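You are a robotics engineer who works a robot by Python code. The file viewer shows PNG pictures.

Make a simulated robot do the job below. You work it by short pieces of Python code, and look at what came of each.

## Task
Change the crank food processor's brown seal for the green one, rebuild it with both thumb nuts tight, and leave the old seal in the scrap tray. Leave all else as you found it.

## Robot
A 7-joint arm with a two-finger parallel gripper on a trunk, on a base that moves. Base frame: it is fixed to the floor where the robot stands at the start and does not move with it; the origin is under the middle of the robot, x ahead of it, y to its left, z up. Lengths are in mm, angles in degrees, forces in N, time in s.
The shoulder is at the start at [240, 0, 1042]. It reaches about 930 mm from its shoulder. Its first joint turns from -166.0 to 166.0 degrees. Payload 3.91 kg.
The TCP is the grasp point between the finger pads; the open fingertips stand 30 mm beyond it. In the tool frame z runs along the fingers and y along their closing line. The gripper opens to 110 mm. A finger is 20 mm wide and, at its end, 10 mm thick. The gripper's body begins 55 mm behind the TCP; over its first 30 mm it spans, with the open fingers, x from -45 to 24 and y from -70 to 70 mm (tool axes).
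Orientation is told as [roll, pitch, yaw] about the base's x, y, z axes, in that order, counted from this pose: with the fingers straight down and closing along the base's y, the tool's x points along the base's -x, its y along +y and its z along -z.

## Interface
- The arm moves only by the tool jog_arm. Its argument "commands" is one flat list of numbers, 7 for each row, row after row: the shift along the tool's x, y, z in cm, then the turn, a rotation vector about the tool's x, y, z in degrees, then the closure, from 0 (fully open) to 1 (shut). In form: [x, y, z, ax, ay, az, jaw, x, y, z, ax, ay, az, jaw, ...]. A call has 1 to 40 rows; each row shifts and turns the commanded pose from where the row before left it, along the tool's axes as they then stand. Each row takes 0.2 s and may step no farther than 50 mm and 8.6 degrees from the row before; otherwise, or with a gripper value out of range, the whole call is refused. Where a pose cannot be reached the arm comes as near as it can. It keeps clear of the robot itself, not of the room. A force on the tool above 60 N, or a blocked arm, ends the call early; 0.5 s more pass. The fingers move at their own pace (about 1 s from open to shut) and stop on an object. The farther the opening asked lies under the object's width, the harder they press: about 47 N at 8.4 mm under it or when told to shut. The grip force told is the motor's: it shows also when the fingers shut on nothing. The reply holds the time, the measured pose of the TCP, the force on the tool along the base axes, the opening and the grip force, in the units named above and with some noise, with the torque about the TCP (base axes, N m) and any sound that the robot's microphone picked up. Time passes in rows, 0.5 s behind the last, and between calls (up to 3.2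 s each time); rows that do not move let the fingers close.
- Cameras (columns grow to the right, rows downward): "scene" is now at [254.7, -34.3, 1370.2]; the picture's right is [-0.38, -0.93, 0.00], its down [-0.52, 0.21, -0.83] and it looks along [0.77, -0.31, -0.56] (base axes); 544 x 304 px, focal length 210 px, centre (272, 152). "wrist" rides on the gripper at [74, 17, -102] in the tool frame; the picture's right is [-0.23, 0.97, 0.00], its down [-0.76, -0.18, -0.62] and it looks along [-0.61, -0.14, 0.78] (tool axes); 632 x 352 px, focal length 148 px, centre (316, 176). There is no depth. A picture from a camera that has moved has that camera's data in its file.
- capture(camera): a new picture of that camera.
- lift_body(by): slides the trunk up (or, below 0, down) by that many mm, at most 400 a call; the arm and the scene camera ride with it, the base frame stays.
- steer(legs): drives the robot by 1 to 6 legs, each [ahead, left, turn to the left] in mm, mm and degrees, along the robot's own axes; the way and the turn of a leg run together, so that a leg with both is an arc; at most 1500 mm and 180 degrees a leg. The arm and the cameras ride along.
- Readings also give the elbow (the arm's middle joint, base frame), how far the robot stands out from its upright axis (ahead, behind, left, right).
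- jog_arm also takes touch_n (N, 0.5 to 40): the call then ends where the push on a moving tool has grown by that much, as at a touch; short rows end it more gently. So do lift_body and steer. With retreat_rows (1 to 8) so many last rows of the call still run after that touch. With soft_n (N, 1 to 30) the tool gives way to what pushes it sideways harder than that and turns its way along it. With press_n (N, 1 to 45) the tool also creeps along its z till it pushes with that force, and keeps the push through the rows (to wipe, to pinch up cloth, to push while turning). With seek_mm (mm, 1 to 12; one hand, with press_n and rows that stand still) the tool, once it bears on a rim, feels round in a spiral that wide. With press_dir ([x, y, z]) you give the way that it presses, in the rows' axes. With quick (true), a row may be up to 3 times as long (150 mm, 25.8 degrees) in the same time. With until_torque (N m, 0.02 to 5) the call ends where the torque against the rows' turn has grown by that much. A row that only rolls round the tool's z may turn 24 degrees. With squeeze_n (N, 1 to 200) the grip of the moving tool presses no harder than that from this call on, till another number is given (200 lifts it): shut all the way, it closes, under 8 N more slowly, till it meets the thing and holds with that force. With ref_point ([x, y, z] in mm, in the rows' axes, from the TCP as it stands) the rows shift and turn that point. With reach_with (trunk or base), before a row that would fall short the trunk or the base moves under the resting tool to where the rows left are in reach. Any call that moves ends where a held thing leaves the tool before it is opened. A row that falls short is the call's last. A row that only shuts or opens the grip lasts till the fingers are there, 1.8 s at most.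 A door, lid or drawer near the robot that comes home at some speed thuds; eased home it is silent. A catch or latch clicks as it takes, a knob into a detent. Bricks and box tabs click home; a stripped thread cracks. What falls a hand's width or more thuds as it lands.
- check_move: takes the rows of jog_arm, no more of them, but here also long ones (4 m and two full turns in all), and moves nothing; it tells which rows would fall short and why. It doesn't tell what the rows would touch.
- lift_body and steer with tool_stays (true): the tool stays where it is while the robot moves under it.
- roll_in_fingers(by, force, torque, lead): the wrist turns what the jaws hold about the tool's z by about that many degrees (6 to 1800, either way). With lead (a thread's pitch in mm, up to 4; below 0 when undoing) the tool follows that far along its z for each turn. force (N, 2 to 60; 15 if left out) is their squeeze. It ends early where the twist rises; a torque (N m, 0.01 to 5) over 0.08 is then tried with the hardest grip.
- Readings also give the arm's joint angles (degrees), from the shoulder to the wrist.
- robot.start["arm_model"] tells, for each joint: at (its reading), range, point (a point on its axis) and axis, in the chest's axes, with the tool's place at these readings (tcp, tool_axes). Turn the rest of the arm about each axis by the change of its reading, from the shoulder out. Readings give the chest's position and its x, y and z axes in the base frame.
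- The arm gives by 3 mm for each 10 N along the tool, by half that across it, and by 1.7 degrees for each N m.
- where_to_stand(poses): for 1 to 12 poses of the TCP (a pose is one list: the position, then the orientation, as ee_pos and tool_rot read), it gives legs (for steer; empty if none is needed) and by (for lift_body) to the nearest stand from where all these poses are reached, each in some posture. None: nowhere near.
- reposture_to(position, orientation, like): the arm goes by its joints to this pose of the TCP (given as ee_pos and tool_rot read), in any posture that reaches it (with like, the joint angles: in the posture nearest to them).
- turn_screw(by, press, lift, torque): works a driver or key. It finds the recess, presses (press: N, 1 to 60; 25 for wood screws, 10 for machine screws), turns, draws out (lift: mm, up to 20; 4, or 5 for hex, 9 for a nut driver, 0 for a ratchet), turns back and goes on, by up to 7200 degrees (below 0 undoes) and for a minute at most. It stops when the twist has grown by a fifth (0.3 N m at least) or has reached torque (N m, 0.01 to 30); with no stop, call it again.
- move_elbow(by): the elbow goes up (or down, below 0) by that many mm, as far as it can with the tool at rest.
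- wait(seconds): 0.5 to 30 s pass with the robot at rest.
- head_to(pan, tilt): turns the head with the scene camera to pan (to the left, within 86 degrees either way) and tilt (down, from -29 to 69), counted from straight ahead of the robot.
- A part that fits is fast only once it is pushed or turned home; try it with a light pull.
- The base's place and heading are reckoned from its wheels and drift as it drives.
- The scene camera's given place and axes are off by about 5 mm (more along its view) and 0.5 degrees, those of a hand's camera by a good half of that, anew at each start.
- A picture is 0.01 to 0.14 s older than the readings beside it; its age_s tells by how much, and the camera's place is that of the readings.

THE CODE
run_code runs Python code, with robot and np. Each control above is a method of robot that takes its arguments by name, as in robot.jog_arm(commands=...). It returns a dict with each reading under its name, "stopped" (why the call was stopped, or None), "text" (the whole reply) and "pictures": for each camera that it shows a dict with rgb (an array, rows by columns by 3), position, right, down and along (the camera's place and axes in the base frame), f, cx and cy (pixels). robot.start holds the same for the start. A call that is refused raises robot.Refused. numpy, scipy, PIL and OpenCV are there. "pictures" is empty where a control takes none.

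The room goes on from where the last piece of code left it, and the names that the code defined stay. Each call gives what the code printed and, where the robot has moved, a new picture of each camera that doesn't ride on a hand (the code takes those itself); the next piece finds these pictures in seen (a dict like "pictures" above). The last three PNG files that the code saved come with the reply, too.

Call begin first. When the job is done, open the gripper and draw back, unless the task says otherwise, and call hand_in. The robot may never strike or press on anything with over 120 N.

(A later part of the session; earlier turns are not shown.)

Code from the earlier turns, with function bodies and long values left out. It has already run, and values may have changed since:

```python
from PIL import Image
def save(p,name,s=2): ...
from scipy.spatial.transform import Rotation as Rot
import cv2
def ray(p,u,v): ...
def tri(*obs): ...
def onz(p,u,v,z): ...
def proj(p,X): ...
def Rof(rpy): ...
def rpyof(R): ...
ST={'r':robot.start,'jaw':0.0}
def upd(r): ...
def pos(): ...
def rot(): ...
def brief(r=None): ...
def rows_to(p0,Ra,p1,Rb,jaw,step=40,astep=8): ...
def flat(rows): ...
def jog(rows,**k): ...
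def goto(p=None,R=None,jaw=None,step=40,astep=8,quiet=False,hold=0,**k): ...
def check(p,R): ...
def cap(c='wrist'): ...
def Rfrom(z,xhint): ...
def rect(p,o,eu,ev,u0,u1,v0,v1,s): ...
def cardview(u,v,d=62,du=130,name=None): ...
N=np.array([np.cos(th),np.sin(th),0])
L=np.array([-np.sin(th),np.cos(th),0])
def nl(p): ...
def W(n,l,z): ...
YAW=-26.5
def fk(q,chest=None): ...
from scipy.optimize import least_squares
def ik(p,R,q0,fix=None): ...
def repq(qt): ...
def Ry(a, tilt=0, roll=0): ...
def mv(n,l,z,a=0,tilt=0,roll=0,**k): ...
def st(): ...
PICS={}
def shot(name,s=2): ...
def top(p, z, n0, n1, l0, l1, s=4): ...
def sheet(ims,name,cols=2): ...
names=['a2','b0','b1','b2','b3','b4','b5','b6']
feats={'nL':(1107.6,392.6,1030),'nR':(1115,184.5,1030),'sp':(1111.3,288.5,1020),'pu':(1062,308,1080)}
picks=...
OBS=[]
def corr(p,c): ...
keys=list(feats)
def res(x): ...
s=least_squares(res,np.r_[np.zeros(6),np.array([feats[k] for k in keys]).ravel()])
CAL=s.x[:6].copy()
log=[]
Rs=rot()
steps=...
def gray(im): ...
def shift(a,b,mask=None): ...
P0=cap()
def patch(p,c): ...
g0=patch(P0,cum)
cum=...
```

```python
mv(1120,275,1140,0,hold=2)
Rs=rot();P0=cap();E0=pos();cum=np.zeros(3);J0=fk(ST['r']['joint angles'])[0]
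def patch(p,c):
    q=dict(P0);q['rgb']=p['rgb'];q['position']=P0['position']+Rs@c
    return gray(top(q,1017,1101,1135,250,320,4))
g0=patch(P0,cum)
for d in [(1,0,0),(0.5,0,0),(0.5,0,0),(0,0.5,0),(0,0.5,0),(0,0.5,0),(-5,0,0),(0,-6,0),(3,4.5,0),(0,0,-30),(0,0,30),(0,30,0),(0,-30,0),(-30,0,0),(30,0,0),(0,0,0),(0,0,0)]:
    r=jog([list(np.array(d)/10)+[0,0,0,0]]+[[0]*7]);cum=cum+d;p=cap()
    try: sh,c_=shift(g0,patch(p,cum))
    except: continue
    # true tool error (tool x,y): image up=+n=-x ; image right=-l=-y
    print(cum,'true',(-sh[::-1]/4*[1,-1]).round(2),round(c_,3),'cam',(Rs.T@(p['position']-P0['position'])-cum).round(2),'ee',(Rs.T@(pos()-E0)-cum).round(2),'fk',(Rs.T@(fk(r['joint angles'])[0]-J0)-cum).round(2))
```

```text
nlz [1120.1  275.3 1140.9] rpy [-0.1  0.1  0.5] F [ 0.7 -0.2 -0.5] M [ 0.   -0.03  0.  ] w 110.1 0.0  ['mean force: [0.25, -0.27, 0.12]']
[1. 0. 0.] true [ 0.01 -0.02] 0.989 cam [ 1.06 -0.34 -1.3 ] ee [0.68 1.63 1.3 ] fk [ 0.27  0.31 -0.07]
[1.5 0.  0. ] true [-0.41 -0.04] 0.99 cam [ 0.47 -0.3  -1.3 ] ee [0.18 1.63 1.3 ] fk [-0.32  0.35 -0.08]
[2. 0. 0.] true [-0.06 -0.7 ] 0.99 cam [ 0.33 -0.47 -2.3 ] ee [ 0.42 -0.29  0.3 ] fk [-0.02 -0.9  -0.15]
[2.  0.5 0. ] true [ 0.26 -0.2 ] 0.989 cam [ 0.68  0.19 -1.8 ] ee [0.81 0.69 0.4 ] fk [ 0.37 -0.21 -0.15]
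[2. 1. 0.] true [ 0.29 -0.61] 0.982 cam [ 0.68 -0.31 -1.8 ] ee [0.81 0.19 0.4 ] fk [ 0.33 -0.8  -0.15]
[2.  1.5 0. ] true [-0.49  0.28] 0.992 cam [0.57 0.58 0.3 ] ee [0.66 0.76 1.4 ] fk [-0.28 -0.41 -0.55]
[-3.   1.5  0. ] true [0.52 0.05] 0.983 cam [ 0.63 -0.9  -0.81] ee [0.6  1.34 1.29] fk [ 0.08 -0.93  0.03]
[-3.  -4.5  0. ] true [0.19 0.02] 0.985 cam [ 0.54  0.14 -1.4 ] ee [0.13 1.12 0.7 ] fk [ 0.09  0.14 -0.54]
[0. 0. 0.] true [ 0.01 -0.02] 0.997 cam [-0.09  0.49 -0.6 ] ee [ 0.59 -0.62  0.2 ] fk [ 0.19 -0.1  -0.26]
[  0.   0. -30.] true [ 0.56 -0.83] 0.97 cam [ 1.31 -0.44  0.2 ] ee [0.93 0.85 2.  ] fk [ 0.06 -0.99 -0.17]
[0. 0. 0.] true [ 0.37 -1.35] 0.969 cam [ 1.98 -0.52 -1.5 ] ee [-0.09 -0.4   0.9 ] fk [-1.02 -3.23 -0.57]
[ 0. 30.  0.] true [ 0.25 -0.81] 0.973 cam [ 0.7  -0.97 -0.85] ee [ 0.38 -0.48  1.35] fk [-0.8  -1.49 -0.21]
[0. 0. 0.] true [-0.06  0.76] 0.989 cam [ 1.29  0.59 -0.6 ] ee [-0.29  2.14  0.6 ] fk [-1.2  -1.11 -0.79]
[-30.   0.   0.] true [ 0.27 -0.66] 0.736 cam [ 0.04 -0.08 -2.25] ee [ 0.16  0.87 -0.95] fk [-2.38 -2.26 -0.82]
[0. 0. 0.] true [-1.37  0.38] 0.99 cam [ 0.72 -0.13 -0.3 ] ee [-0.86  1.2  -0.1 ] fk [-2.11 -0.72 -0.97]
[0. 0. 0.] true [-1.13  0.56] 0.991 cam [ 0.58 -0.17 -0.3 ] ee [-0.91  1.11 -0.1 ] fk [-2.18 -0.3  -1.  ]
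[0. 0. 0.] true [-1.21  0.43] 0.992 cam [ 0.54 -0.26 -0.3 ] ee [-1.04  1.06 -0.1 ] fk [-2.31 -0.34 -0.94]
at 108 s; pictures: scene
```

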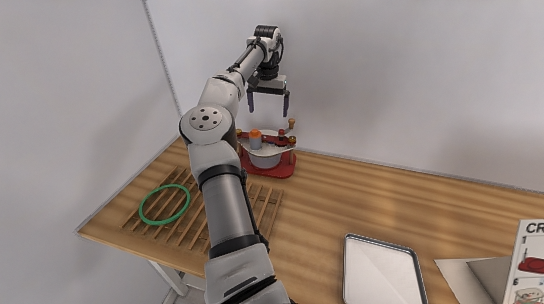

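```python
CAMT=np.array([73.8,17.2,-102.1])
CMD={'p':pos(),'R':rot()}
def sync(): CMD['p']=pos();CMD['R']=rot()
def jog(rows,free=False,**k):
    r=upd(robot.jog_arm(commands=flat(rows),**k)); ST['jaw']=rows[-1][6]
    if r['stopped'] or 'out of reach' in r['text'] or any(x in k for x in('press_n','soft_n','ref_point')): sync()
    else:
        for w in rows:
            CMD['p']=CMD['p']+CMD['R']@np.array(w[:3])*10;CMD['R']=CMD['R']@Rot.from_rotvec(w[3:6],degrees=True).as_matrix()
        if free:
            CMD['p']=CMD['p']+0.25*(pos()-CMD['p'])
            CMD['R']=Rot.from_rotvec(0.25*Rot.from_matrix(rot()@CMD['R'].T).as_rotvec()).as_matrix()@CMD['R']
    return r
def goto(p=None,R=None,jaw=None,step=30,astep=8,hold=0,free=False,**k):
    p=CMD['p'] if p is None else np.array(p,float); R=CMD['R'] if R is None else (Rof(R) if np.ndim(R)==1 else R)
    jaw=ST['jaw'] if jaw is None else jaw
    rows=rows_to(CMD['p'],CMD['R'],p,R,jaw,step,astep)+[[0]*6+[jaw]]*hold
    for i in range(0,len(rows),40):
        r=jog(rows[i:i+40],free=free and i+40>=len(rows),**k)
        if r['stopped'] or 'out of reach' in r['text']: break
    return r
def mv(n,l,z,a=0,tilt=0,roll=0,say=True,**k):
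    r=goto(W(n,l,z),Ry(a,tilt,roll),**k)
    if say or r['stopped'] or 'out of reach' in r['text']: st()
    return r
def rel(dn=0,dl=0,dz=0,say=True,**k):
    r=goto(CMD['p']+W(dn,dl,dz),**k)
    if say or r['stopped'] or 'out of reach' in r['text']: st()
    return r
def grip(w,**k):
    j=float(np.clip(1-w/110,0,1));r=jog([[0]*6+[j]],**k);st();return r
def cmd(): return nl(CMD['p'])
def mf(t=1.0):
    r=upd(robot.wait(seconds=t));return nl(np.array(r['mean force']))
mv(1050,80,1130,0,free=True);grip(0)
mv(1050,80,975,0,free=True,hold=1);print(cmd())
rel(dz=-70,step=2,touch_n=3);print(mf())
```

```text
nlz [1048.7   78.9 1128.5] rpy [0.  0.  0.3] F [ 0.1 -0.2  0.4] M [ 0.02 -0.01  0.  ] w 110.1 0.1  
nlz [1048.5   79.  1128.6] rpy [-0.2  0.1  0. ] F [ 0.6 -1.6 -0.8] M [-0.01  0.    0.01] w 0.0 36.3  ['mean force: [0.08, 0.14, -0.07]']
nlz [1047.7   79.   974.6] rpy [-0.2  0.   0. ] F [-0.7  0.1  0.1] M [ 0.03 -0.01  0.03] w 0.0 36.3  
[1049.4   79.7  974.9]
nlz [1048.1   79.4  909.7] rpy [-0.1  0.   0. ] F [-0.8 -0.2 -0.3] M [ 0.    0.   -0.03] w 0.0 36.5 stopped in row 35: the force on the tool changed by as much as was asked; the commanded pose now lies on the row's line, as far along as the tool got ["stopped in row 35: the force on the tool changed by as much as was asked; the commanded pose now lies on the row's line, as far along as the tool got"]
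[ 0.  -0.1  0.1]
at 121 s; pictures: scene
```

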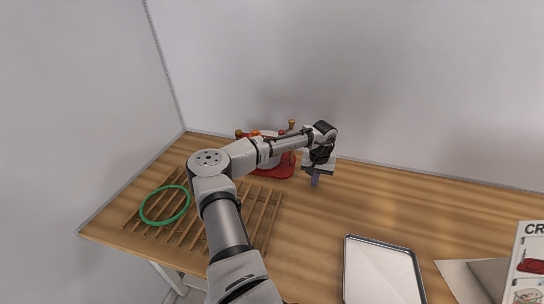

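```python
for i in range(6):
    r=rel(dz=-1,hold=3,say=False);print(cmd(),nl(pos()),nl(np.array(r['mean force'])))
    if r['mean force'][2]>5: break
rel(dz=30)
```

```text
[1048.1   79.4  908.7] [1048.1   79.4  909.7] [0.2 0.  2.4]
[1048.1   79.4  907.7] [1048.1   79.4  909.7] [ 0.1 -0.2  4.4]
[1048.1   79.4  906.7] [1048.1   79.4  909.7] [0.  0.5 6.3]
nlz [1048.4   79.2  936.4] rpy [-0.2  0.   0. ] F [-0.2  0.1  0.9] M [0.02 0.02 0.01] w 0.0 36.4
at 125 s; pictures: scene
```

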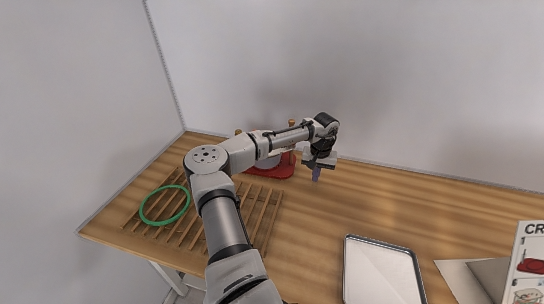

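```python
ZC=880.0
mv(1000,80,1120,0,free=True,jaw=0)
mv(990,295,1120,0,free=True)
check(W(1000,295,1075),Ry(0,70))
mv(1000,295,1075,0,70,free=True,hold=2);print(ST['r']['joint angles'])
shot('f1')
```

```text
nlz [1000.4   80.2 1120.4] rpy [-0.2  0.   0. ] F [-0.6  0.3 -0.2] M [ 0.02 -0.02  0.03] w 109.7 0.2  
nlz [ 990.9  295.7 1118. ] rpy [-0.3  0.1  0. ] F [-0.3  0.6  0.2] M [ 0.04 -0.03  0.03] w 109.7 0.1  
every row is in reach
nlz [1001.1  295.2 1075.8] rpy [  0.2 -69.8  -0.2] F [ 0.4  0.4 -0.5] M [0.01 0.02 0.02] w 109.7 0.0  ['mean force: [0.24, 0.19, 0.97]']
[-96.8, 67.5, 81.7, 126.4, -42.6, -46.7, -33.4]
at 131 s; pictures: scene, f1.png
```

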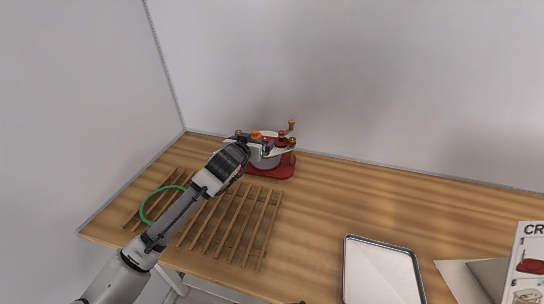

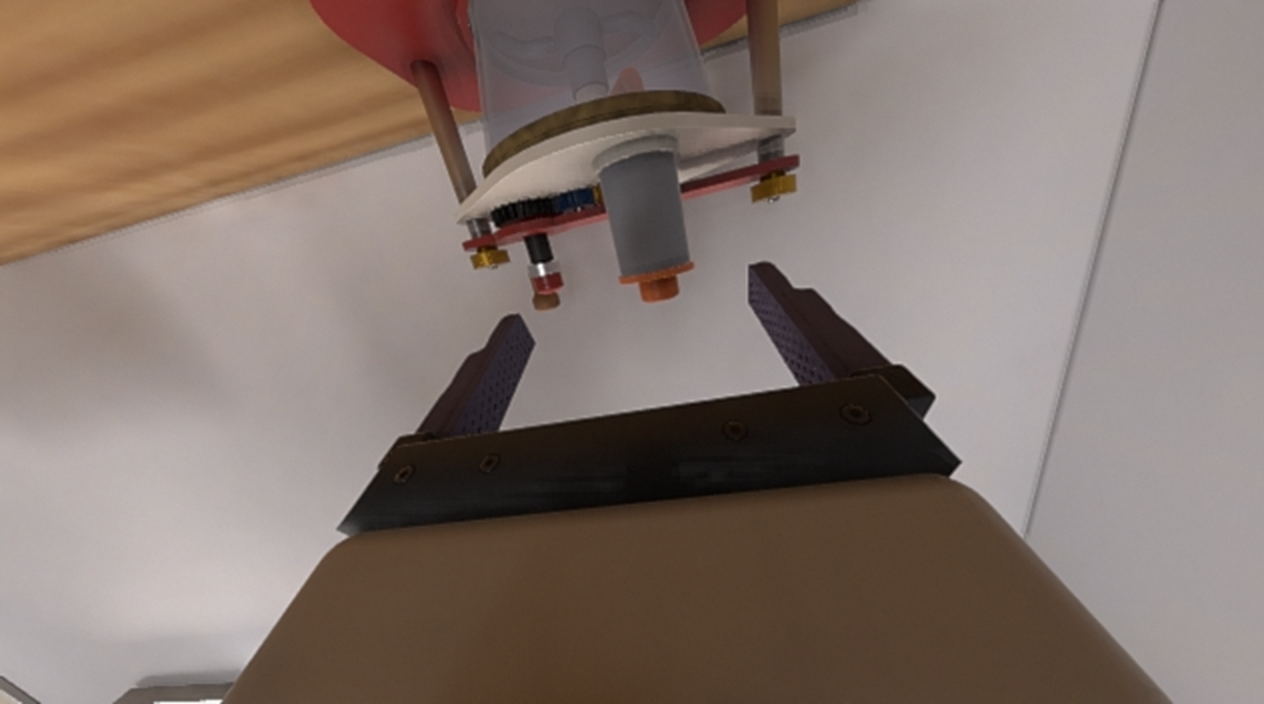

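```python
print(nl(np.array(ST['r']['elbow'])),[nl(x) for x in fk(ST['r']['joint angles'])[2][3:6]])
def shot(name,s=2):
    p=cap();p['tp']=pos();p['tR']=rot();p['cp']=CMD['p'].copy();p['cR']=CMD['R'].copy();p=corr(p,CAL);PICS[name]=p
    if s: save(p,name+'.png',s)
    return p
def grid(im,x0,dx,y0,dy,s,every=10,lab=20):
    im=im.copy();h,w=im.shape[:2]
    for val0,dv,size,ax in((x0,dx,w,0),(y0,dy,h,1)):
        a,b=sorted([val0,val0+dv*size/s])
        for v in np.arange(np.ceil(a/every)*every,b,every):
            q=int(round((v-val0)/dv*s));big=abs(v%lab)<1e-6
            if ax==0:
                cv2.line(im,(q,0),(q,14 if big else 7),(0,255,255),1);cv2.line(im,(q,h-1),(q,h-10),(0,255,255),1)
                if big: cv2.putText(im,'%g'%v,(q-15,28),0,0.42,(0,255,255),1)
            else:
                cv2.line(im,(0,q),(14 if big else 7,q),(0,255,255),1);cv2.line(im,(w-1,q),(w-10,q),(0,255,255),1)
                if big: cv2.putText(im,'%g'%v,(16,q+4),0,0.42,(0,255,255),1)
    return im
def front(p,n,l0,l1,z0,z1,s=5): return grid(rect(p,N*n,-L,np.array([0,0,1.]),-l1,-l0,z0,z1,s),l1,-1,z1,-1,s)
def topg(p,z,n0,n1,l0,l1,s=5): return grid(top(p,z,n0,n1,l0,l1,s),l1,-1,n1,-1,s)
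def show(im,name='v.png'): Image.fromarray(im).save(name)
mv(1035,275,1040,0,72,hold=2);print(nl(np.array(ST['r']['elbow'])))
p=shot('f2',0);print(nl(p['position']))
show(front(p,1113,160,420,930,1100,5))
```

```text
[ 482.3  408.7 1033.6] [array([ 483.7,  410.2, 1033.4]), array([ 599.1,  393.7, 1063.9]), array([ 807.8,  295.5, 1145.8])]
nlz [1035.8  275.3 1040.3] rpy [  0.6 -72.1  -0.6] F [0.  1.1 0.4] M [ 0.02 -0.02 -0.01] w 109.7 0.1  ['mean force: [0.02, 0.61, 0.24]']
[ 512.8  391.2 1001.2]
[ 915.5  290.1 1003. ]
at 132 s; pictures: scene, v.png
```

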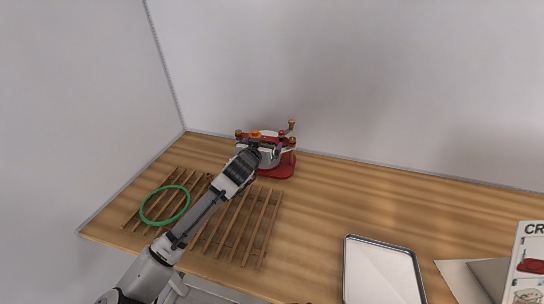

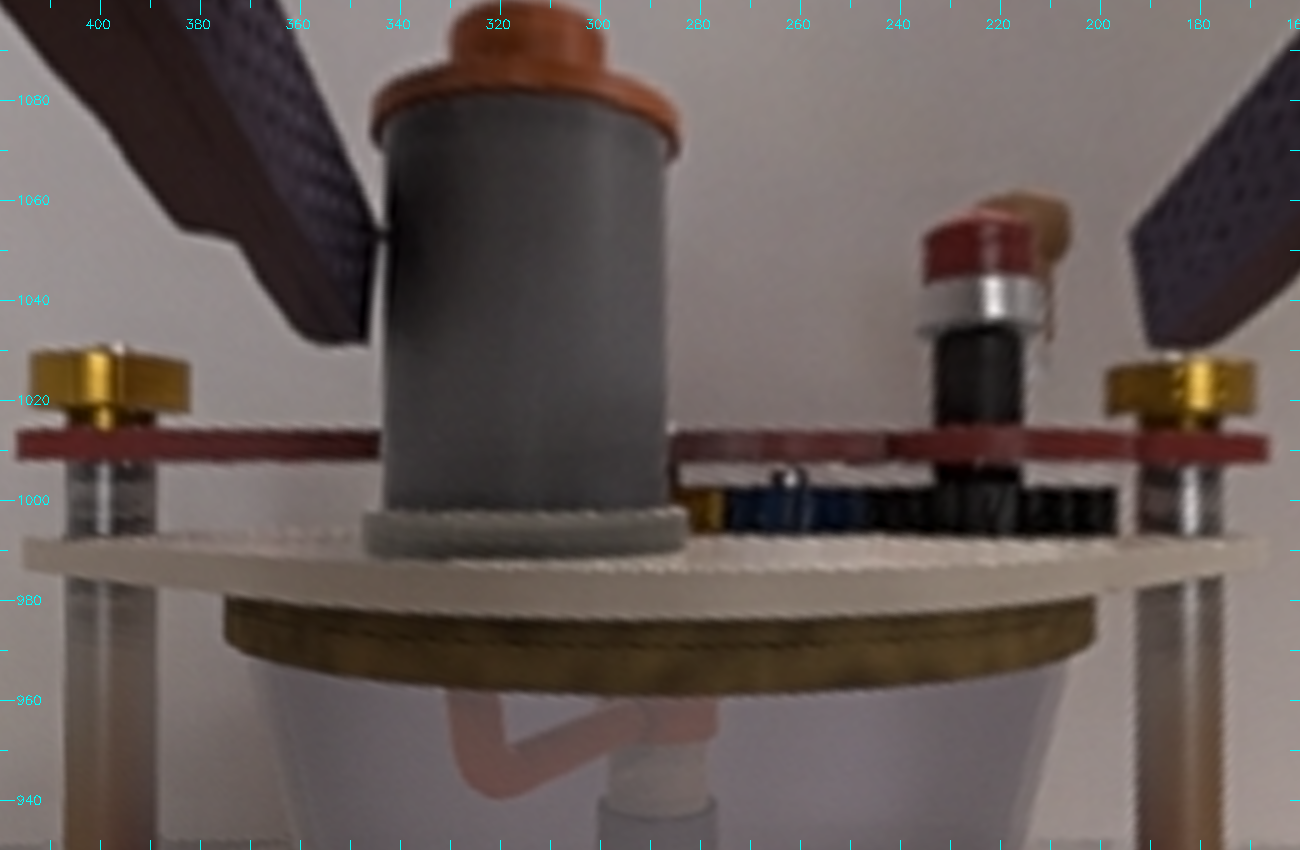

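```python
pf=PICS['f2']
def uncorr(p,c):
    q=dict(p);dR=p['tR']@Rot.from_rotvec(c[3:6],degrees=True).as_matrix().T@p['tR'].T
    q['position']=p['position']-p['tR']@c[:3]
    for k in('right','down','along'): q[k]=dR@p[k]
    return q
OBS+= [('nL','f2r',proj(pf,W(1113,398,1028.7))),('nR','f2r',proj(pf,W(1113,184,1027)))]
PICS['f2r']=uncorr(pf,CAL)
OBS+= [('nL','f1',np.array([773.5/2,190/2])),('nR','f1',np.array([490/2,263/2]))]
s=least_squares(res,s.x);print(s.x[:6].round(2));print(s.x[6:].reshape(-1,3).round(1));print(np.sqrt(np.diag(np.linalg.inv(s.jac.T@s.jac))).round(2));print((s.fun[-14:-6]*.5).round(1))
mv(980,275,1090,0,70);mv(980,275,1140,0,0,free=True);print(ST['r']['joint angles'],nl(np.array(ST['r']['elbow'])))
```

```text
[-2.24 -2.36  7.2  -0.26  0.08 -0.14]
[[1109.7  393.2 1023.6]
 [1116.7  184.8 1023.7]
 [1113.   289.3 1010.7]
 [1067.   309.1 1067.7]]
[0.68 0.63 0.79 0.16 0.19 0.09 0.33 0.35 0.5  0.38 0.38 0.57 0.32 0.28 1.09 0.23 0.22 0.87]
[ 0.5 -1.6 -0.7 -0.6  0.2  2.3  0.5  0.7]
nlz [ 980.2  274.2 1089.1] rpy [  0.4 -70.1  -0.3] F [-0.6  0.4  0.7] M [0.   0.01 0.05] w 109.7 0.0  
nlz [ 979.2  274.3 1141.2] rpy [ 0.3  0.2 -0.3] F [ 0.4 -0.3 -0.2] M [-0.01 -0.05  0.  ] w 109.7 0.1  
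[-68.5, 104.0, 76.9, 89.8, -104.2, -103.0, -23.8] [ 649.3  387.4 1259.2]
at 135 s; pictures: scene
```

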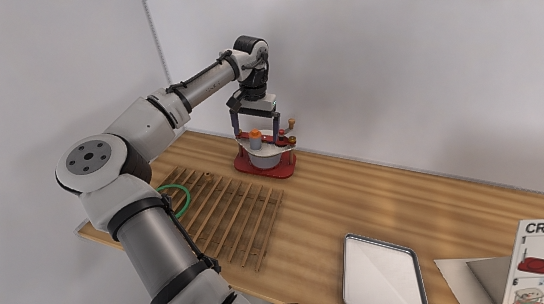

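```python
def probe(dzmax,f=2.0,step=1.0):
    r=rel(dz=-dzmax,step=step,touch_n=f,say=False) 
    if not r['stopped']: print('no touch',cmd());return None
    z=[pos()[2]];fz=mf(0.6)[2]
    print('touch: TCP z',z[0],'tip',round(z[0]-30,1),'F',fz);return z[0]
def st():
    r=ST['r'];f=np.array(r.get('mean force',r['ft_force']));m=np.array(r['moment'])
    ex=[l[:160] for l in r['text'].split('\n') if not any(l.startswith(k) for k in ('time_s','ee_pos','tool_rot','ft_force:','moment','grip_width','finger_force','joint angles','elbow','trunk travel','robot x','stands out','chest','head pan','joints allow','mean force'))]
    tr=np.array(r['tool_rot'])-[0,0,YAW]
    print('nlz',nl(pos()),'rpy',tr.round(1),'Fm' if 'mean force' in r else 'F',nl(f),'M',np.array([m@N,m@L,m[2]]).round(2),'w',r['grip_width'],r['finger_force'],ex or '')
grip(0)
mv(1067,309,1130,0,free=True);mv(1067,309,1112,0,free=True,hold=1);shot('c0',0);probe(22);rel(dz=25)
mv(1111,352,1125,0,free=True);mv(1111,352,1056,0,free=True,hold=1);shot('c1',0);probe(22);rel(dz=25)
sheet([PICS['c0']['rgb'],PICS['c1']['rgb']],'s.png',2)
```

```text
nlz [ 979.4  273.2 1140.3] rpy [ 0.3  0.2 -0.3] Fm [-0.   0.1  0.1] M [-0.01 -0.   -0.03] w 0.1 36.2 
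nlz [1067.8  309.7 1129.4] rpy [0.  0.1 0.2] F [-0.9 -0.3 -0.1] M [-0.01 -0.02  0.04] w 0.1 36.0 
nlz [1066.2  309.2 1111.5] rpy [ 0.2 -0.1  0.2] F [ 0.2 -0.4 -0.2] M [-0.02  0.02 -0.01] w 0.1 35.2 
nlz [1067.2  309.1 1100.3] rpy [ 0.2 -0.1  0.2] F [-0.  -0.4  0.6] M [ 0.02 -0.01 -0.04] w 0.1 35.7 ["stopped in row 15: the force on the tool changed by as much as was asked; the commanded pose now lies on the row's line, as far along as the tool got"]
touch: TCP z 1100.3 tip 1070.3 F 0.1
nlz [1067.1  309.3 1125.9] rpy [ 0.2 -0.1  0.2] F [0.  0.7 0. ] M [ 0.03  0.01 -0.01] w 0.1 36.5 
nlz [1110.9  351.5 1124.1] rpy [-0.1  0.1 -0.3] F [-0.2  0.4  0.1] M [0.   0.02 0.08] w 0.1 36.4 
nlz [1110.7  352.1 1056.5] rpy [ 0.   0.  -0.3] F [-0.4 -0.3 -0.1] M [0.03 0.01 0.  ] w 0.1 35.7 
nlz [1110.9  352.3 1042.6] rpy [ 0.   0.  -0.3] F [ 0.5 -0.1 -0.2] M [-0.    0.03  0.01] w 0.1 35.2 ["stopped in row 17: the force on the tool changed by as much as was asked; the commanded pose now lies on the row's line, as far along as the tool got"]
touch: TCP z 1042.6 tip 1012.6 F 0.4
nlz [1110.6  352.5 1065.9] rpy [ 0.   0.1 -0.3] F [-0.6  0.3 -0.5] M [-0.01  0.    0.  ] w 0.1 36.1
at 151 s; pictures: scene, s.png
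```

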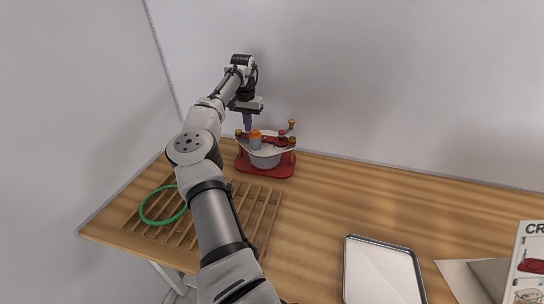

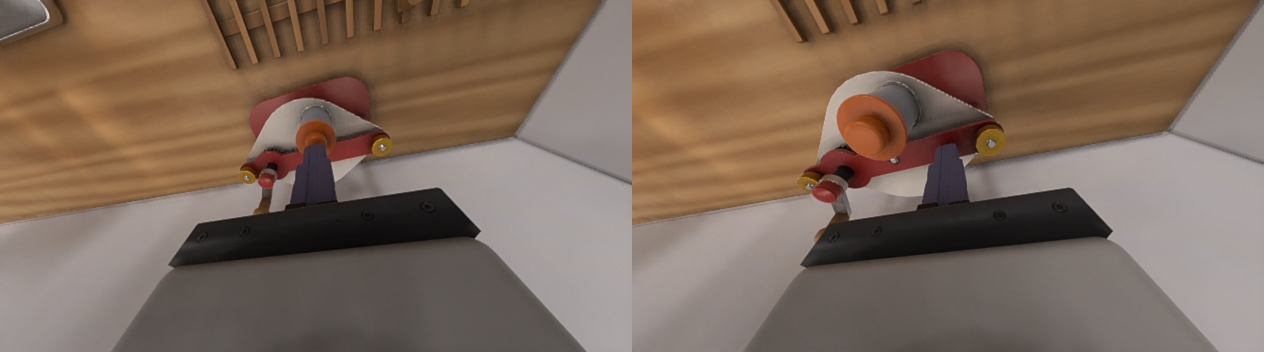

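```python
OBS=[o for o in OBS if o[1]!='f1']
def res2(x): return np.r_[res(x),(x[6+3*2+2]-1012.6)/0.5,(x[6+3*3+2]-1070.3)/0.5]
s=least_squares(res2,s.x);CAL=s.x[:6].copy();print(CAL.round(2));print(s.x[6:].reshape(-1,3).round(1))
mv(1111,352,1115,0,free=True);mv(1067,309.1,1115,0,free=True,jaw=1-45/110,hold=3)
mv(1067,309.1,1090.5,0,step=5,touch_n=3)
p=shot('c2',0)
grip(0,squeeze_n=15)
p=shot('c3',0)
def crop(p,x0=216,x1=416,y0=70,y1=220,s=3): return cv2.resize(p['rgb'][y0:y1,x0:x1],None,fx=s,fy=s,interpolation=cv2.INTER_CUBIC)
sheet([crop(PICS['c2']),crop(PICS['c3'])],'s.png',2)
```

```text
[-2.86 -2.77  4.67 -0.37  0.28 -0.14]
[[1109.6  393.4 1026.3]
 [1116.7  184.5 1025.4]
 [1113.   289.3 1012.6]
 [1067.   309.1 1070.2]]
nlz [1109.6  351.6 1115. ] rpy [-0.1  0.   0.1] F [ 0.4  0.1 -0.1] M [0.01 0.   0.02] w 0.1 35.7 
nlz [1066.8  308.8 1113.9] rpy [0. 0. 0.] Fm [-0.6 -0.5 -0.2] M [0.01 0.03 0.01] w 44.7 0.0 
nlz [1066.6  309.5 1091.2] rpy [-0.1  0.   0. ] F [0.  0.4 0. ] M [ 0.03  0.01 -0.01] w 44.7 0.1 
nlz [1066.6  309.4 1091.2] rpy [-0.1  0.   0. ] Fm [-0.   0.2 -0.2] M [ 0.01  0.   -0.01] w 22.2 13.3
at 157 s; pictures: scene, s.png
```

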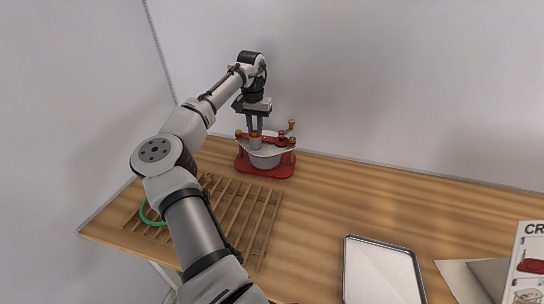

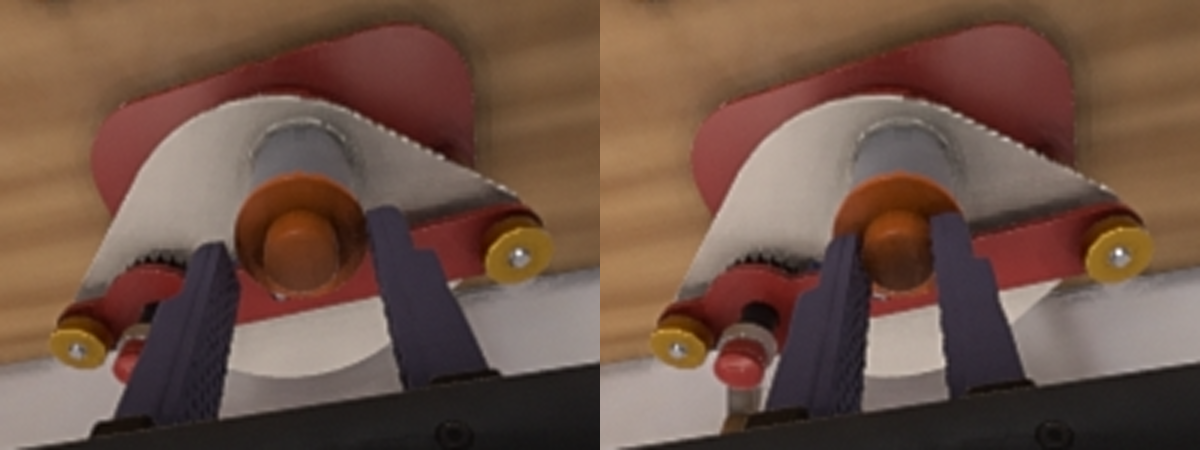

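```python
PUSH_SEAT=cmd().copy();print(PUSH_SEAT)
rel(dz=10,step=2,touch_n=5,hold=3)
rel(dz=85,step=5,touch_n=5,hold=3)
p=shot('c4',0);S=cap('scene')
sheet([crop(p),cv2.resize(S['rgb'][60:210,170:370],None,fx=3,fy=3,interpolation=cv2.INTER_CUBIC)],'s.png',2)
```

```text
[1067.   309.1 1090.5]
nlz [1067.5  308.4 1099.7] rpy [-0.1  0.   0. ] Fm [ 0.2 -0.  -0.6] M [ 0.01 -0.    0.03] w 22.2 13.1 
nlz [1067.5  307.9 1185.9] rpy [-0.1  0.   0. ] Fm [-0.4 -0.5  0.1] M [-0.04  0.    0.02] w 22.2 12.9
at 163 s; pictures: scene, s.png
```

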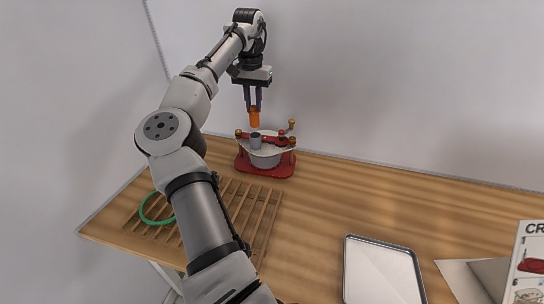

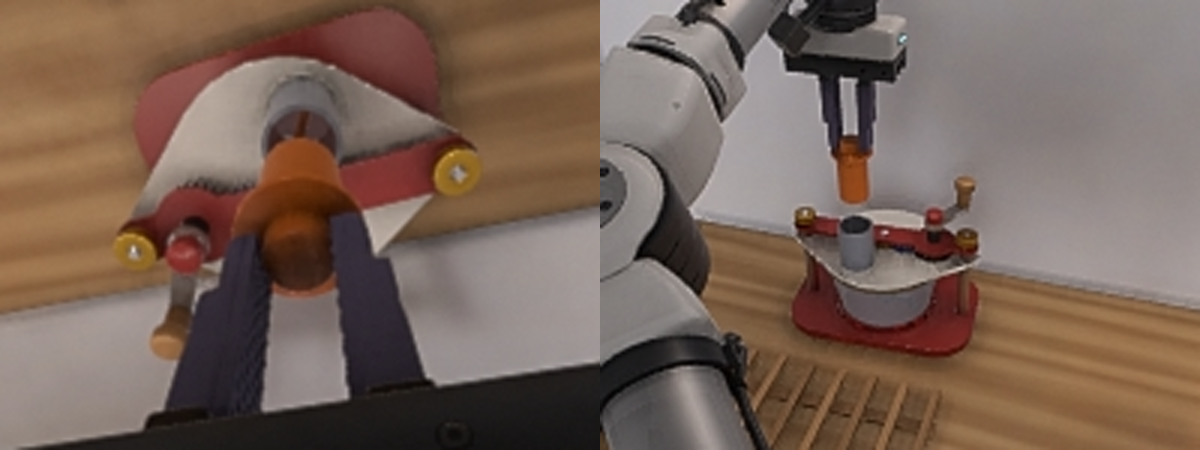

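```python
mv(1100,-120,1186,0,free=True)
mv(1100,-120,1005,0,free=True,hold=2)
r=rel(dz=-45,step=1.5,touch_n=2)
print(mf(),cmd());p=shot('c5',0);show(crop(p))
```

```text
nlz [1100.6 -119.4 1185.7] rpy [0.  0.1 0.1] F [ 0.4  0.2 -0.2] M [ 0.   -0.01  0.  ] w 22.2 12.7 
nlz [1100.5 -120.4 1004. ] rpy [-0.1  0.1  0.1] Fm [ 0.4  0.1 -1.1] M [ 0.    0.01 -0.01] w 22.2 12.8 
nlz [1100.1 -120.3  975.3] rpy [-0.1  0.   0. ] F [-0.2  0.6 -0.5] M [-0.    0.03  0.  ] w 22.2 12.6 ["stopped in row 23: the force on the tool changed by as much as was asked; the commanded pose now lies on the row's line, as far along as the tool got"]
[-0.   0.  -0.4] [1100.1 -120.3  975.3]
at 174 s; pictures: scene, v.png
```

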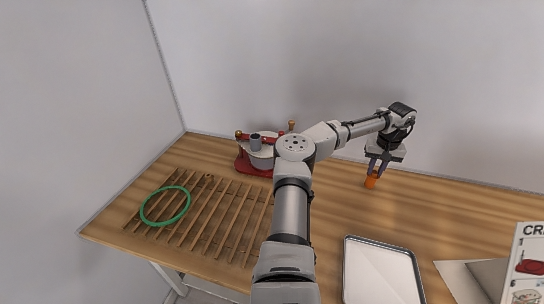

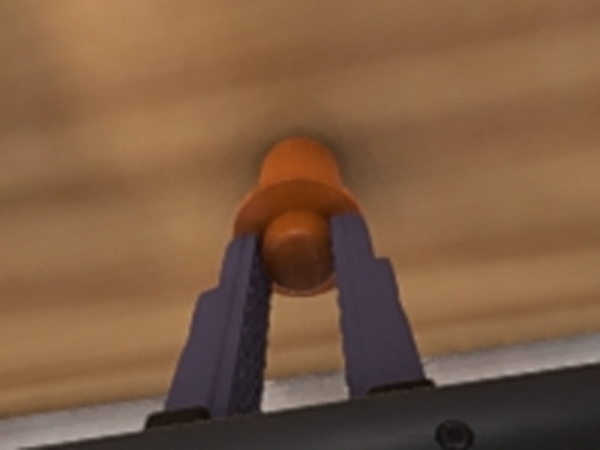

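```python
rel(dz=-0.8,hold=4)
if ST['r']['mean force'][2]>0.3:
    PUSH_PARK=cmd().copy();grip(45);rel(dz=30,step=10);rel(dz=110)
    mv(1067,309.5,1120,0,free=True,jaw=1-70/110);mv(1067,309.5,1095,0,free=True,hold=2)
    p=shot('c6',0);show(topg(p,1054,1020,1120,250,370,7))
```

```text
nlz [1100.9 -121.1  975.1] rpy [-0.1  0.   0. ] Fm [-0.1  0.1 -0.2] M [ 0.    0.02 -0.02] w 22.2 12.5
at 176 s; pictures: scene
```

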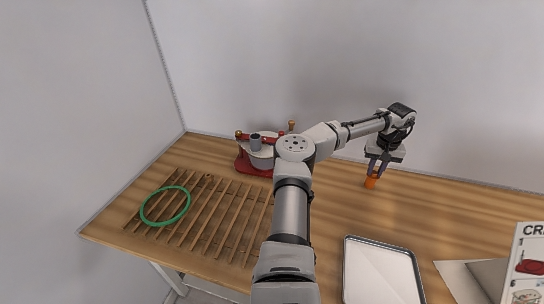

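```python
def settle(fz=1.0,dz=0.7,nmax=8,say=True):
    for i in range(nmax):
        r=rel(dz=-dz,hold=4,say=False);f=nl(np.array(r['mean force']))
        if say: print(' ',cmd(),f)
        if f[2]>fz: return True
    return False
if settle():
    PUSH_PARK=cmd().copy();grip(45);rel(dz=30,step=10);rel(dz=115)
    mv(1067,309.5,1120,0,free=True,jaw=1-70/110);mv(1067,309.5,1095,0,free=True,hold=2)
    p=shot('c6',0);show(topg(p,1054,1020,1120,250,370,7))
```

```text
[1100.1 -120.3  973.8] [0.2 0.  2.3]
nlz [1100.2 -120.3  973.1] rpy [-0.1  0.   0. ] Fm [ 0.2 -0.1  1.2] M [0.04 0.02 0.01] w 45.3 0.1 
nlz [1100.7 -120.3 1002.1] rpy [-0.1  0.   0. ] F [ 0.   0.6 -0.5] M [0. 0. 0.] w 45.3 0.0 
nlz [1100.6 -120.3 1116.7] rpy [-0.1  0.   0. ] F [ 0.2  0.8 -0.4] M [-0.01  0.02 -0.01] w 45.3 0.1 
nlz [1067.2  308.6 1119.8] rpy [-0.2  0.   0. ] F [-0.3 -0.5 -1.6] M [0.01 0.02 0.01] w 70.2 0.0 
nlz [1067.7  309.5 1093.6] rpy [-0.1  0.   0. ] Fm [ 0.2 -0.  -0.2] M [-0.01  0.    0.  ] w 70.2 0.0
at 185 s; pictures: scene, v.png
```

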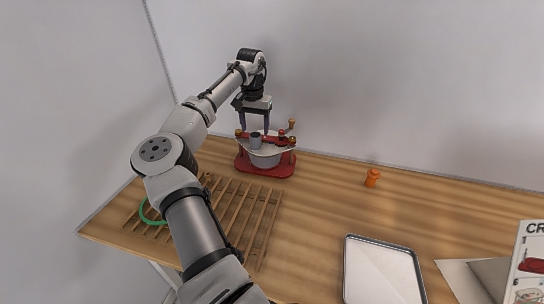

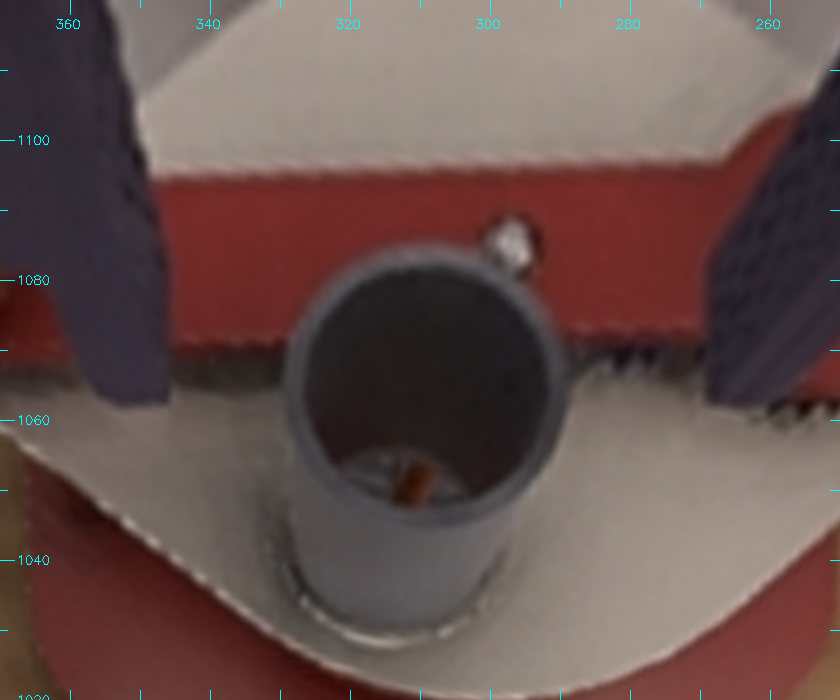

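```python
mv(1066.5,309.3,1062,0,step=5,jaw=1-62/110,touch_n=3)
shot('c7',0)
grip(0,squeeze_n=15);shot('c8',0)
CHUTE_SEAT=cmd().copy()
rel(dz=4,step=1,touch_n=6,hold=3);shot('c9',0)
sheet([crop(PICS[k]) for k in('c7','c8','c9')],'s.png',2)
```

```text
nlz [1066.6  309.7 1061.8] rpy [-0.1  0.1  0. ] F [ 0.1 -0.2  0.4] M [0.   0.01 0.01] w 64.0 0.1 
nlz [1066.6  309.3 1061.9] rpy [-0.1  0.1  0. ] Fm [-0.2 -0.1  0. ] M [-0.03 -0.03 -0.01] w 41.2 13.1 
nlz [1066.6  309.3 1061.9] rpy [-0.1  0.1  0. ] F [-1.  -1.4  0.3] M [-0.04  0.    0.  ] w 41.2 12.8 ["stopped in row 5: the force on the tool changed by as much as was asked; the commanded pose now lies on the row's line, as far along as the tool got"]
at 191 s; pictures: scene, s.png
```

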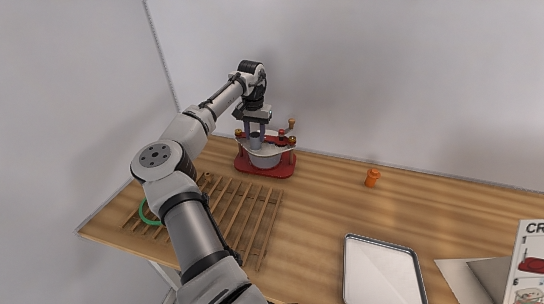

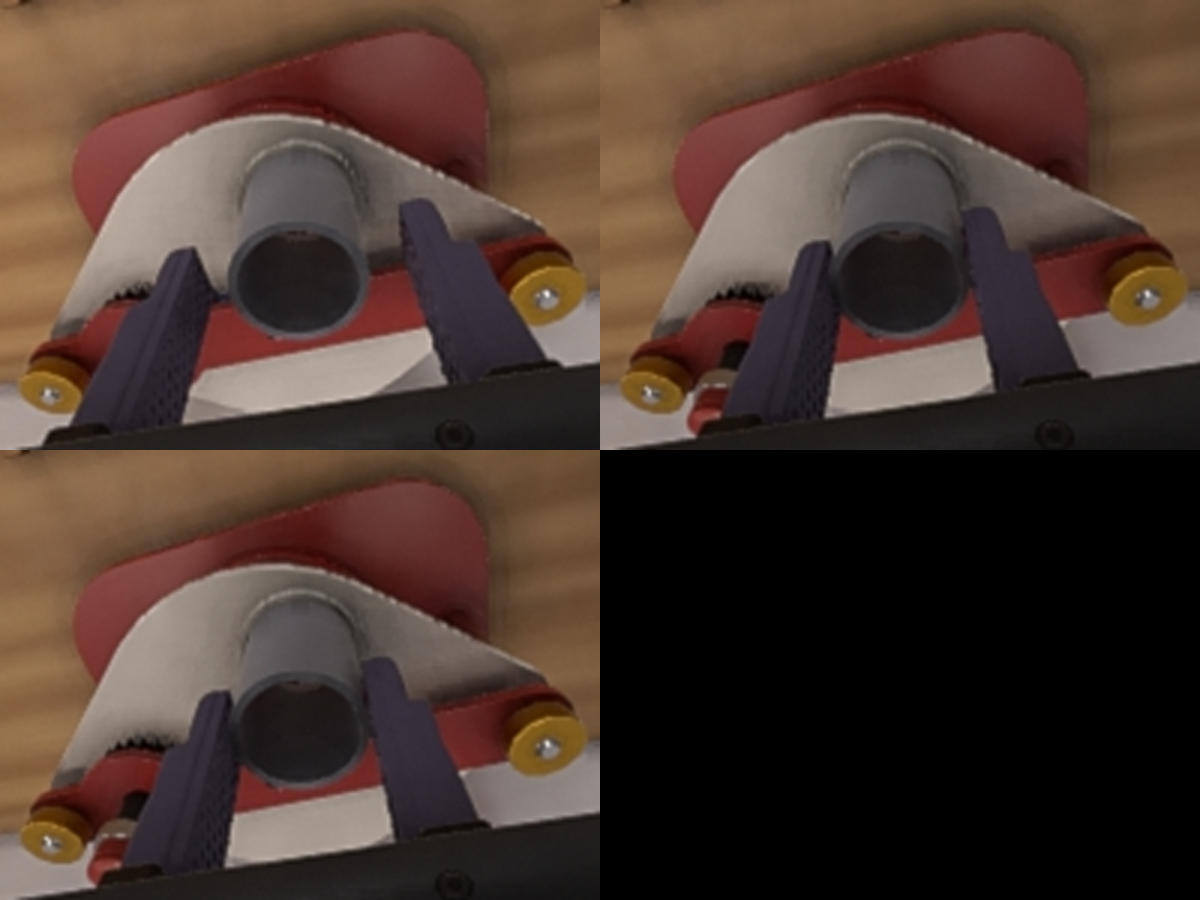

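```python
grip(0,squeeze_n=35)
z0=cmd()[2]
for i in range(6):
    r=rel(dz=1,hold=3,say=False);st()
    if r['mean force'][2]<-9.5: break
shot('c10',0)
rel(dz=z0-cmd()[2],step=2,hold=3)
sheet([crop(PICS[k]) for k in('c8','c10')],'s.png',2)
```

```text
nlz [1066.6  309.3 1061.9] rpy [-0.1  0.1  0. ] Fm [-0.1 -0.6  0. ] M [ 0.04 -0.    0.01] w 40.9 31.3 
nlz [1066.6  309.3 1061.9] rpy [-0.1  0.1  0. ] Fm [-0.4 -0.5 -2. ] M [0.03 0.01 0.01] w 40.7 27.3 
nlz [1066.6  309.3 1061.9] rpy [0.  0.2 0.1] Fm [-1.3 -0.3 -5. ] M [0.01 0.04 0.  ] w 40.7 27.5 
nlz [1067.1  308.8 1064.7] rpy [0.  0.1 0.1] Fm [-0.8 -0.3 -2.1] M [ 0.02 -0.04  0.01] w 40.7 27.3 ['heard: pop']
nlz [1067.8  310.5 1065.4] rpy [-0.1  0.1  0.1] Fm [ 0.3 -0.3 -0.4] M [-0.04  0.    0.02] w 40.7 27.8 
nlz [1066.4  310.5 1066. ] rpy [-0.1  0.1  0.1] Fm [-0.1 -0.3  0. ] M [ 0.   -0.01 -0.03] w 40.7 27.5 
nlz [1067.7  309.9 1068.3] rpy [0.  0.1 0.1] Fm [ 0.3 -0.   0.2] M [-0.   -0.02 -0.01] w 40.7 27.3 
nlz [1066.9  309.  1061.3] rpy [0.  0.1 0.1] Fm [ 0.2  0.  -0.1] M [-0.03 -0.   -0.02] w 40.7 27.4
at 199 s; pictures: scene, s.png
```

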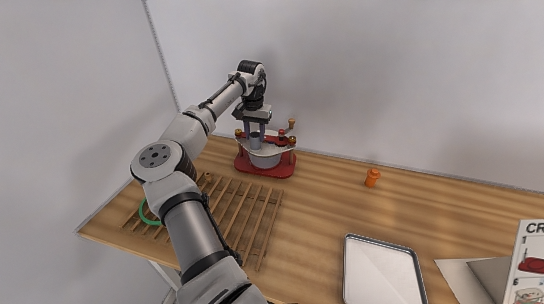

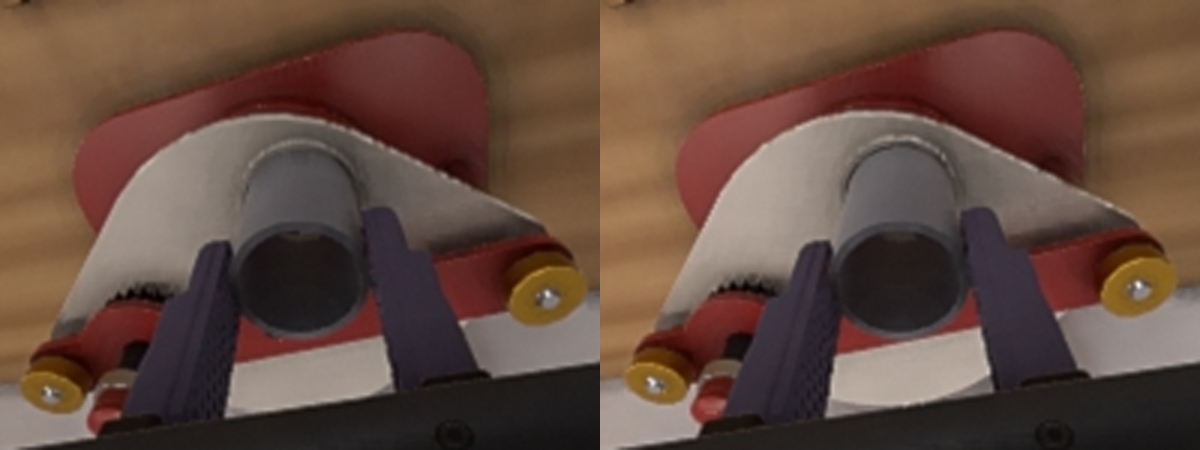

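```python
rel(dz=20,step=2,touch_n=10,hold=2);shot('c11',0)
rel(dz=95,step=15)
mv(1100,-30,1175,0,free=True)
mv(1100,-30,970,0,free=True,hold=2)
r=rel(dz=-35,step=1.5,touch_n=2)
if r['stopped'] and settle():
    CHUTE_PARK=cmd().copy();shot('c12',0);grip(64);rel(dz=30,step=10);rel(dz=130)
    mv(1100,300,1130,0,free=True,jaw=0);mv(1100,300,1085,0,free=True,hold=2)
    p=shot('d0',0);show(topg(p,991,1010,1210,160,420,5))
sheet([crop(PICS[k]) for k in('c11','c12')],'s.png',2)
```

```text
nlz [1065.7  308.9 1081.4] rpy [0.  0.1 0.1] Fm [-0.1  0.  -0.5] M [ 0.05 -0.02 -0.03] w 40.7 27.6 
nlz [1066.6  310.8 1177.5] rpy [0.  0.1 0.1] F [ 0.8  0.2 -0.7] M [0.01 0.03 0.  ] w 40.7 27.5 
nlz [1099.6  -28.4 1173.7] rpy [0.  0.1 0.2] F [-0.7  0.  -0.2] M [ 0.02  0.02 -0.01] w 40.7 28.1 
nlz [1101.   -28.8  969.3] rpy [0.  0.1 0.1] Fm [ 0.6  0.2 -0.7] M [-0.04  0.    0.04] w 40.7 27.2 
nlz [1100.5  -29.1  949.8] rpy [0.  0.1 0.1] F [-0.3  0.2  0.2] M [-0.   -0.01 -0.02] w 40.7 27.2 ["stopped in row 18: the force on the tool changed by as much as was asked; the commanded pose now lies on the row's line, as far along as the tool got"]
  [1100.5  -29.1  949.1] [-0. -0. -0.]
  [1100.5  -29.1  948.4] [ 0.2 -0.9  2.4]
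nlz [1101.5  -29.5  947.8] rpy [0.  0.1 0.1] Fm [-0.1 -0.5  1.7] M [0.01 0.03 0.  ] w 64.1 0.1 
nlz [1101.6  -29.3  977.4] rpy [0.  0.  0.1] F [-0.1  0.7  0.6] M [0.   0.04 0.01] w 64.1 0.1 
nlz [1100.4  -29.7 1107.3] rpy [0.  0.  0.1] F [0.1 0.4 0.1] M [ 0.01 -0.   -0.01] w 64.1 0.0 
nlz [1099.8  298.5 1129.5] rpy [0.  0.  0.1] F [-0.2 -0.1  0.3] M [-0.02  0.01 -0.02] w 109.6 0.0 
nlz [1101.   299.3 1086.3] rpy [0.1 0.  0.2] Fm [ 0.4  0.1 -0.4] M [-0.   -0.01  0.02] w 109.6 0.0
at 223 s; pictures: scene, v.png, s.png
```

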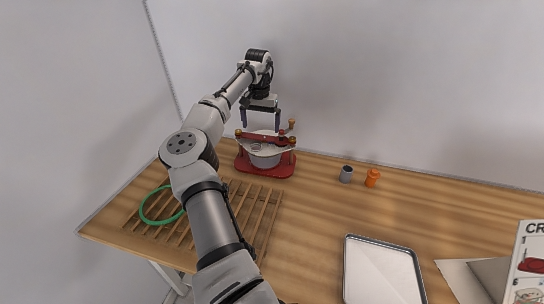

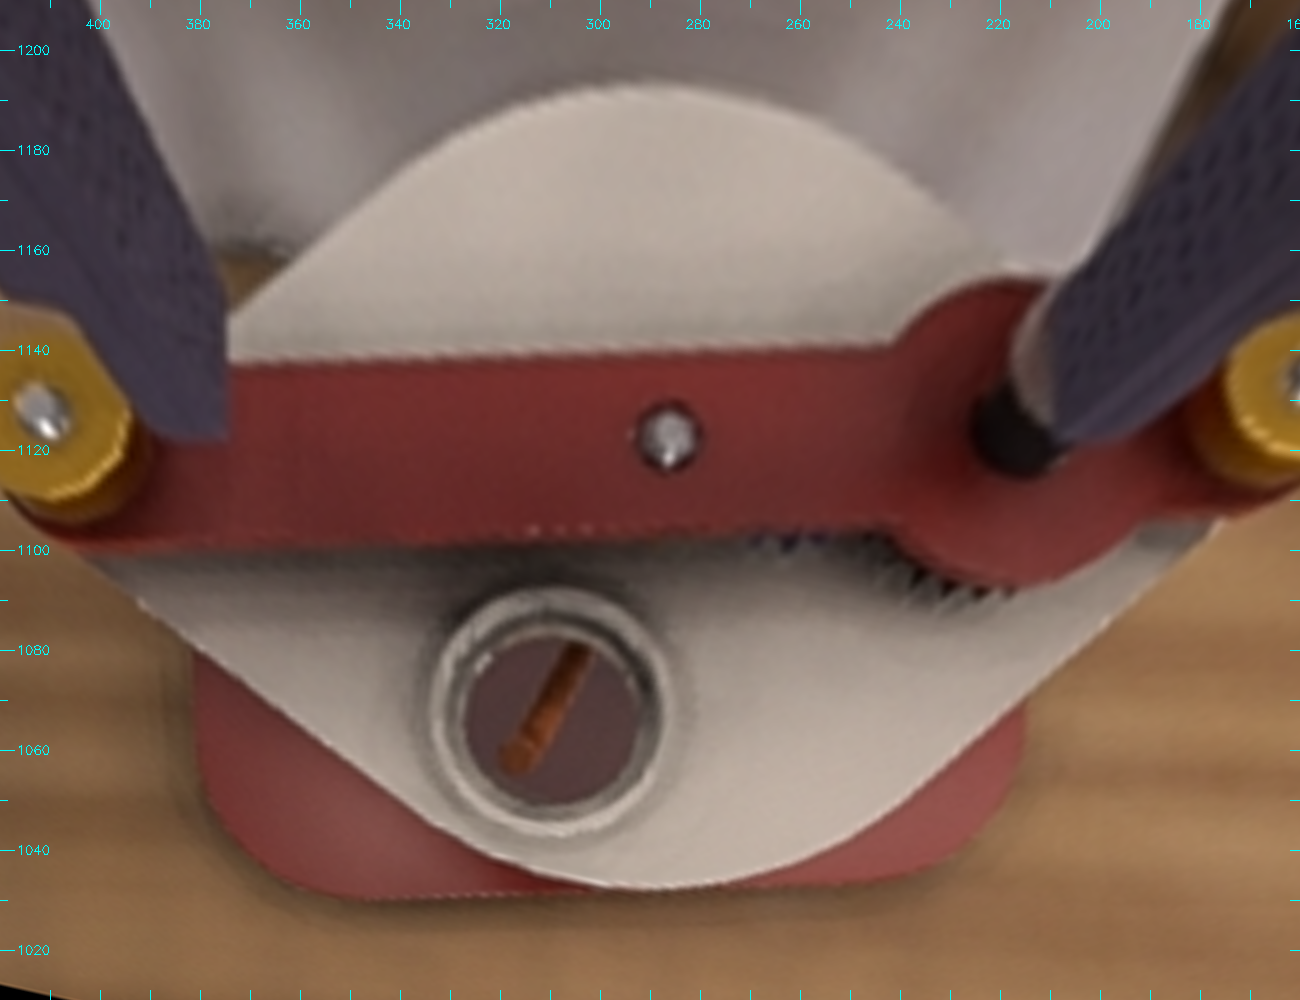

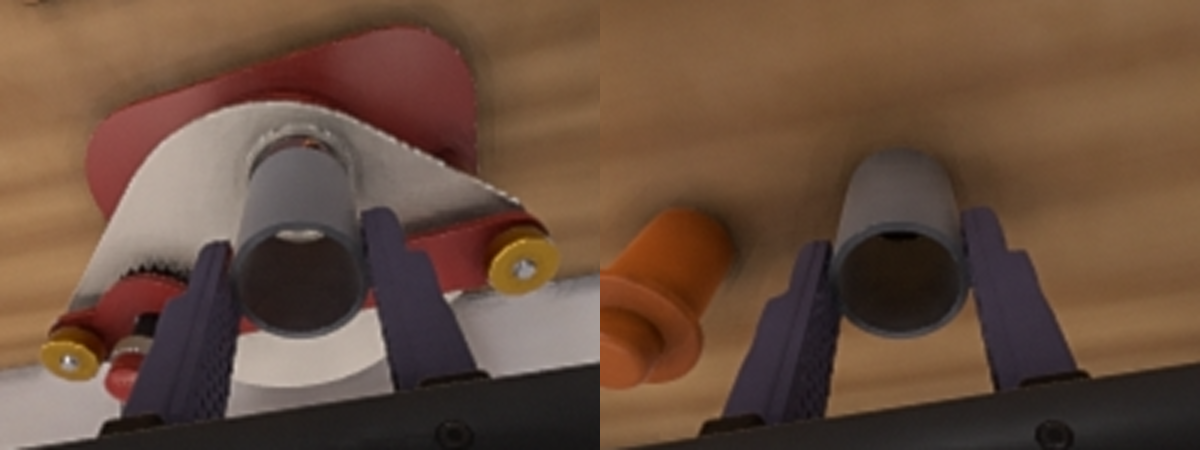

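```python
mv(1100,300,1125,0,free=True,hold=1)
p=shot('d1',0)
TC={'position':CAMT+CAL[:3]}
Rcam=np.mean([PICS[k]['tR'].T@np.c_[PICS[k]['right'],PICS[k]['down'],PICS[k]['along']] for k in('c0','c1','c2','c4','c6','d0','d1','c12')],0)
u_,_,v_=np.linalg.svd(Rcam);Rcam=u_@v_
TC.update(right=Rcam[:,0],down=Rcam[:,1],along=Rcam[:,2],f=148.,cx=316.,cy=176.,rgb=p['rgb'])
im=grid(rect(TC,np.array([10.,0,0]),np.array([0,1.,0]),np.array([0,0,1.]),30,100,-60,40,6),30,1,40,-1,6)
im2=grid(rect(TC,np.array([0,-55.,0]),np.array([1.,0,0]),np.array([0,0,1.]),-35,35,-60,40,6),-35,1,40,-1,6)
sheet([im,im2],'s.png',2)
def C(k): 
    return PICS[k] if 'cp' in PICS[k] else corr(PICS[k],CAL)
print('knob',[ (nl(a),b) for a,b in [tri((C('b0'),209.5,187),(C('b1'),962-632,168),(C('b2'),251,476-352),(C('a2'),551/2,357/2))]])
print('wall',nl(onz(C('a2'),300/2,367/2,880)),nl(onz(C('a2'),900/2,257/2,880)),nl(onz(C('b2'),220,402-352,880)),nl(onz(C('b4'),396,720-704,880)))
```

```text
nlz [1101.5  298.8 1124.5] rpy [0.  0.  0.2] F [ 0.7 -0.8 -0.3] M [ 0.    0.01 -0.02] w 109.6 0.0 
knob [(array([1165.2,  197.9, 1063. ]), [4.9, 2.4, 1.7, 0.9])]
wall [1215.1 -323.4  880. ] [1245.5  624.6  880. ] [1229.    91.1  880. ] [1240.5  450.7  880. ]
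at 224 s; pictures: scene, s.png
```

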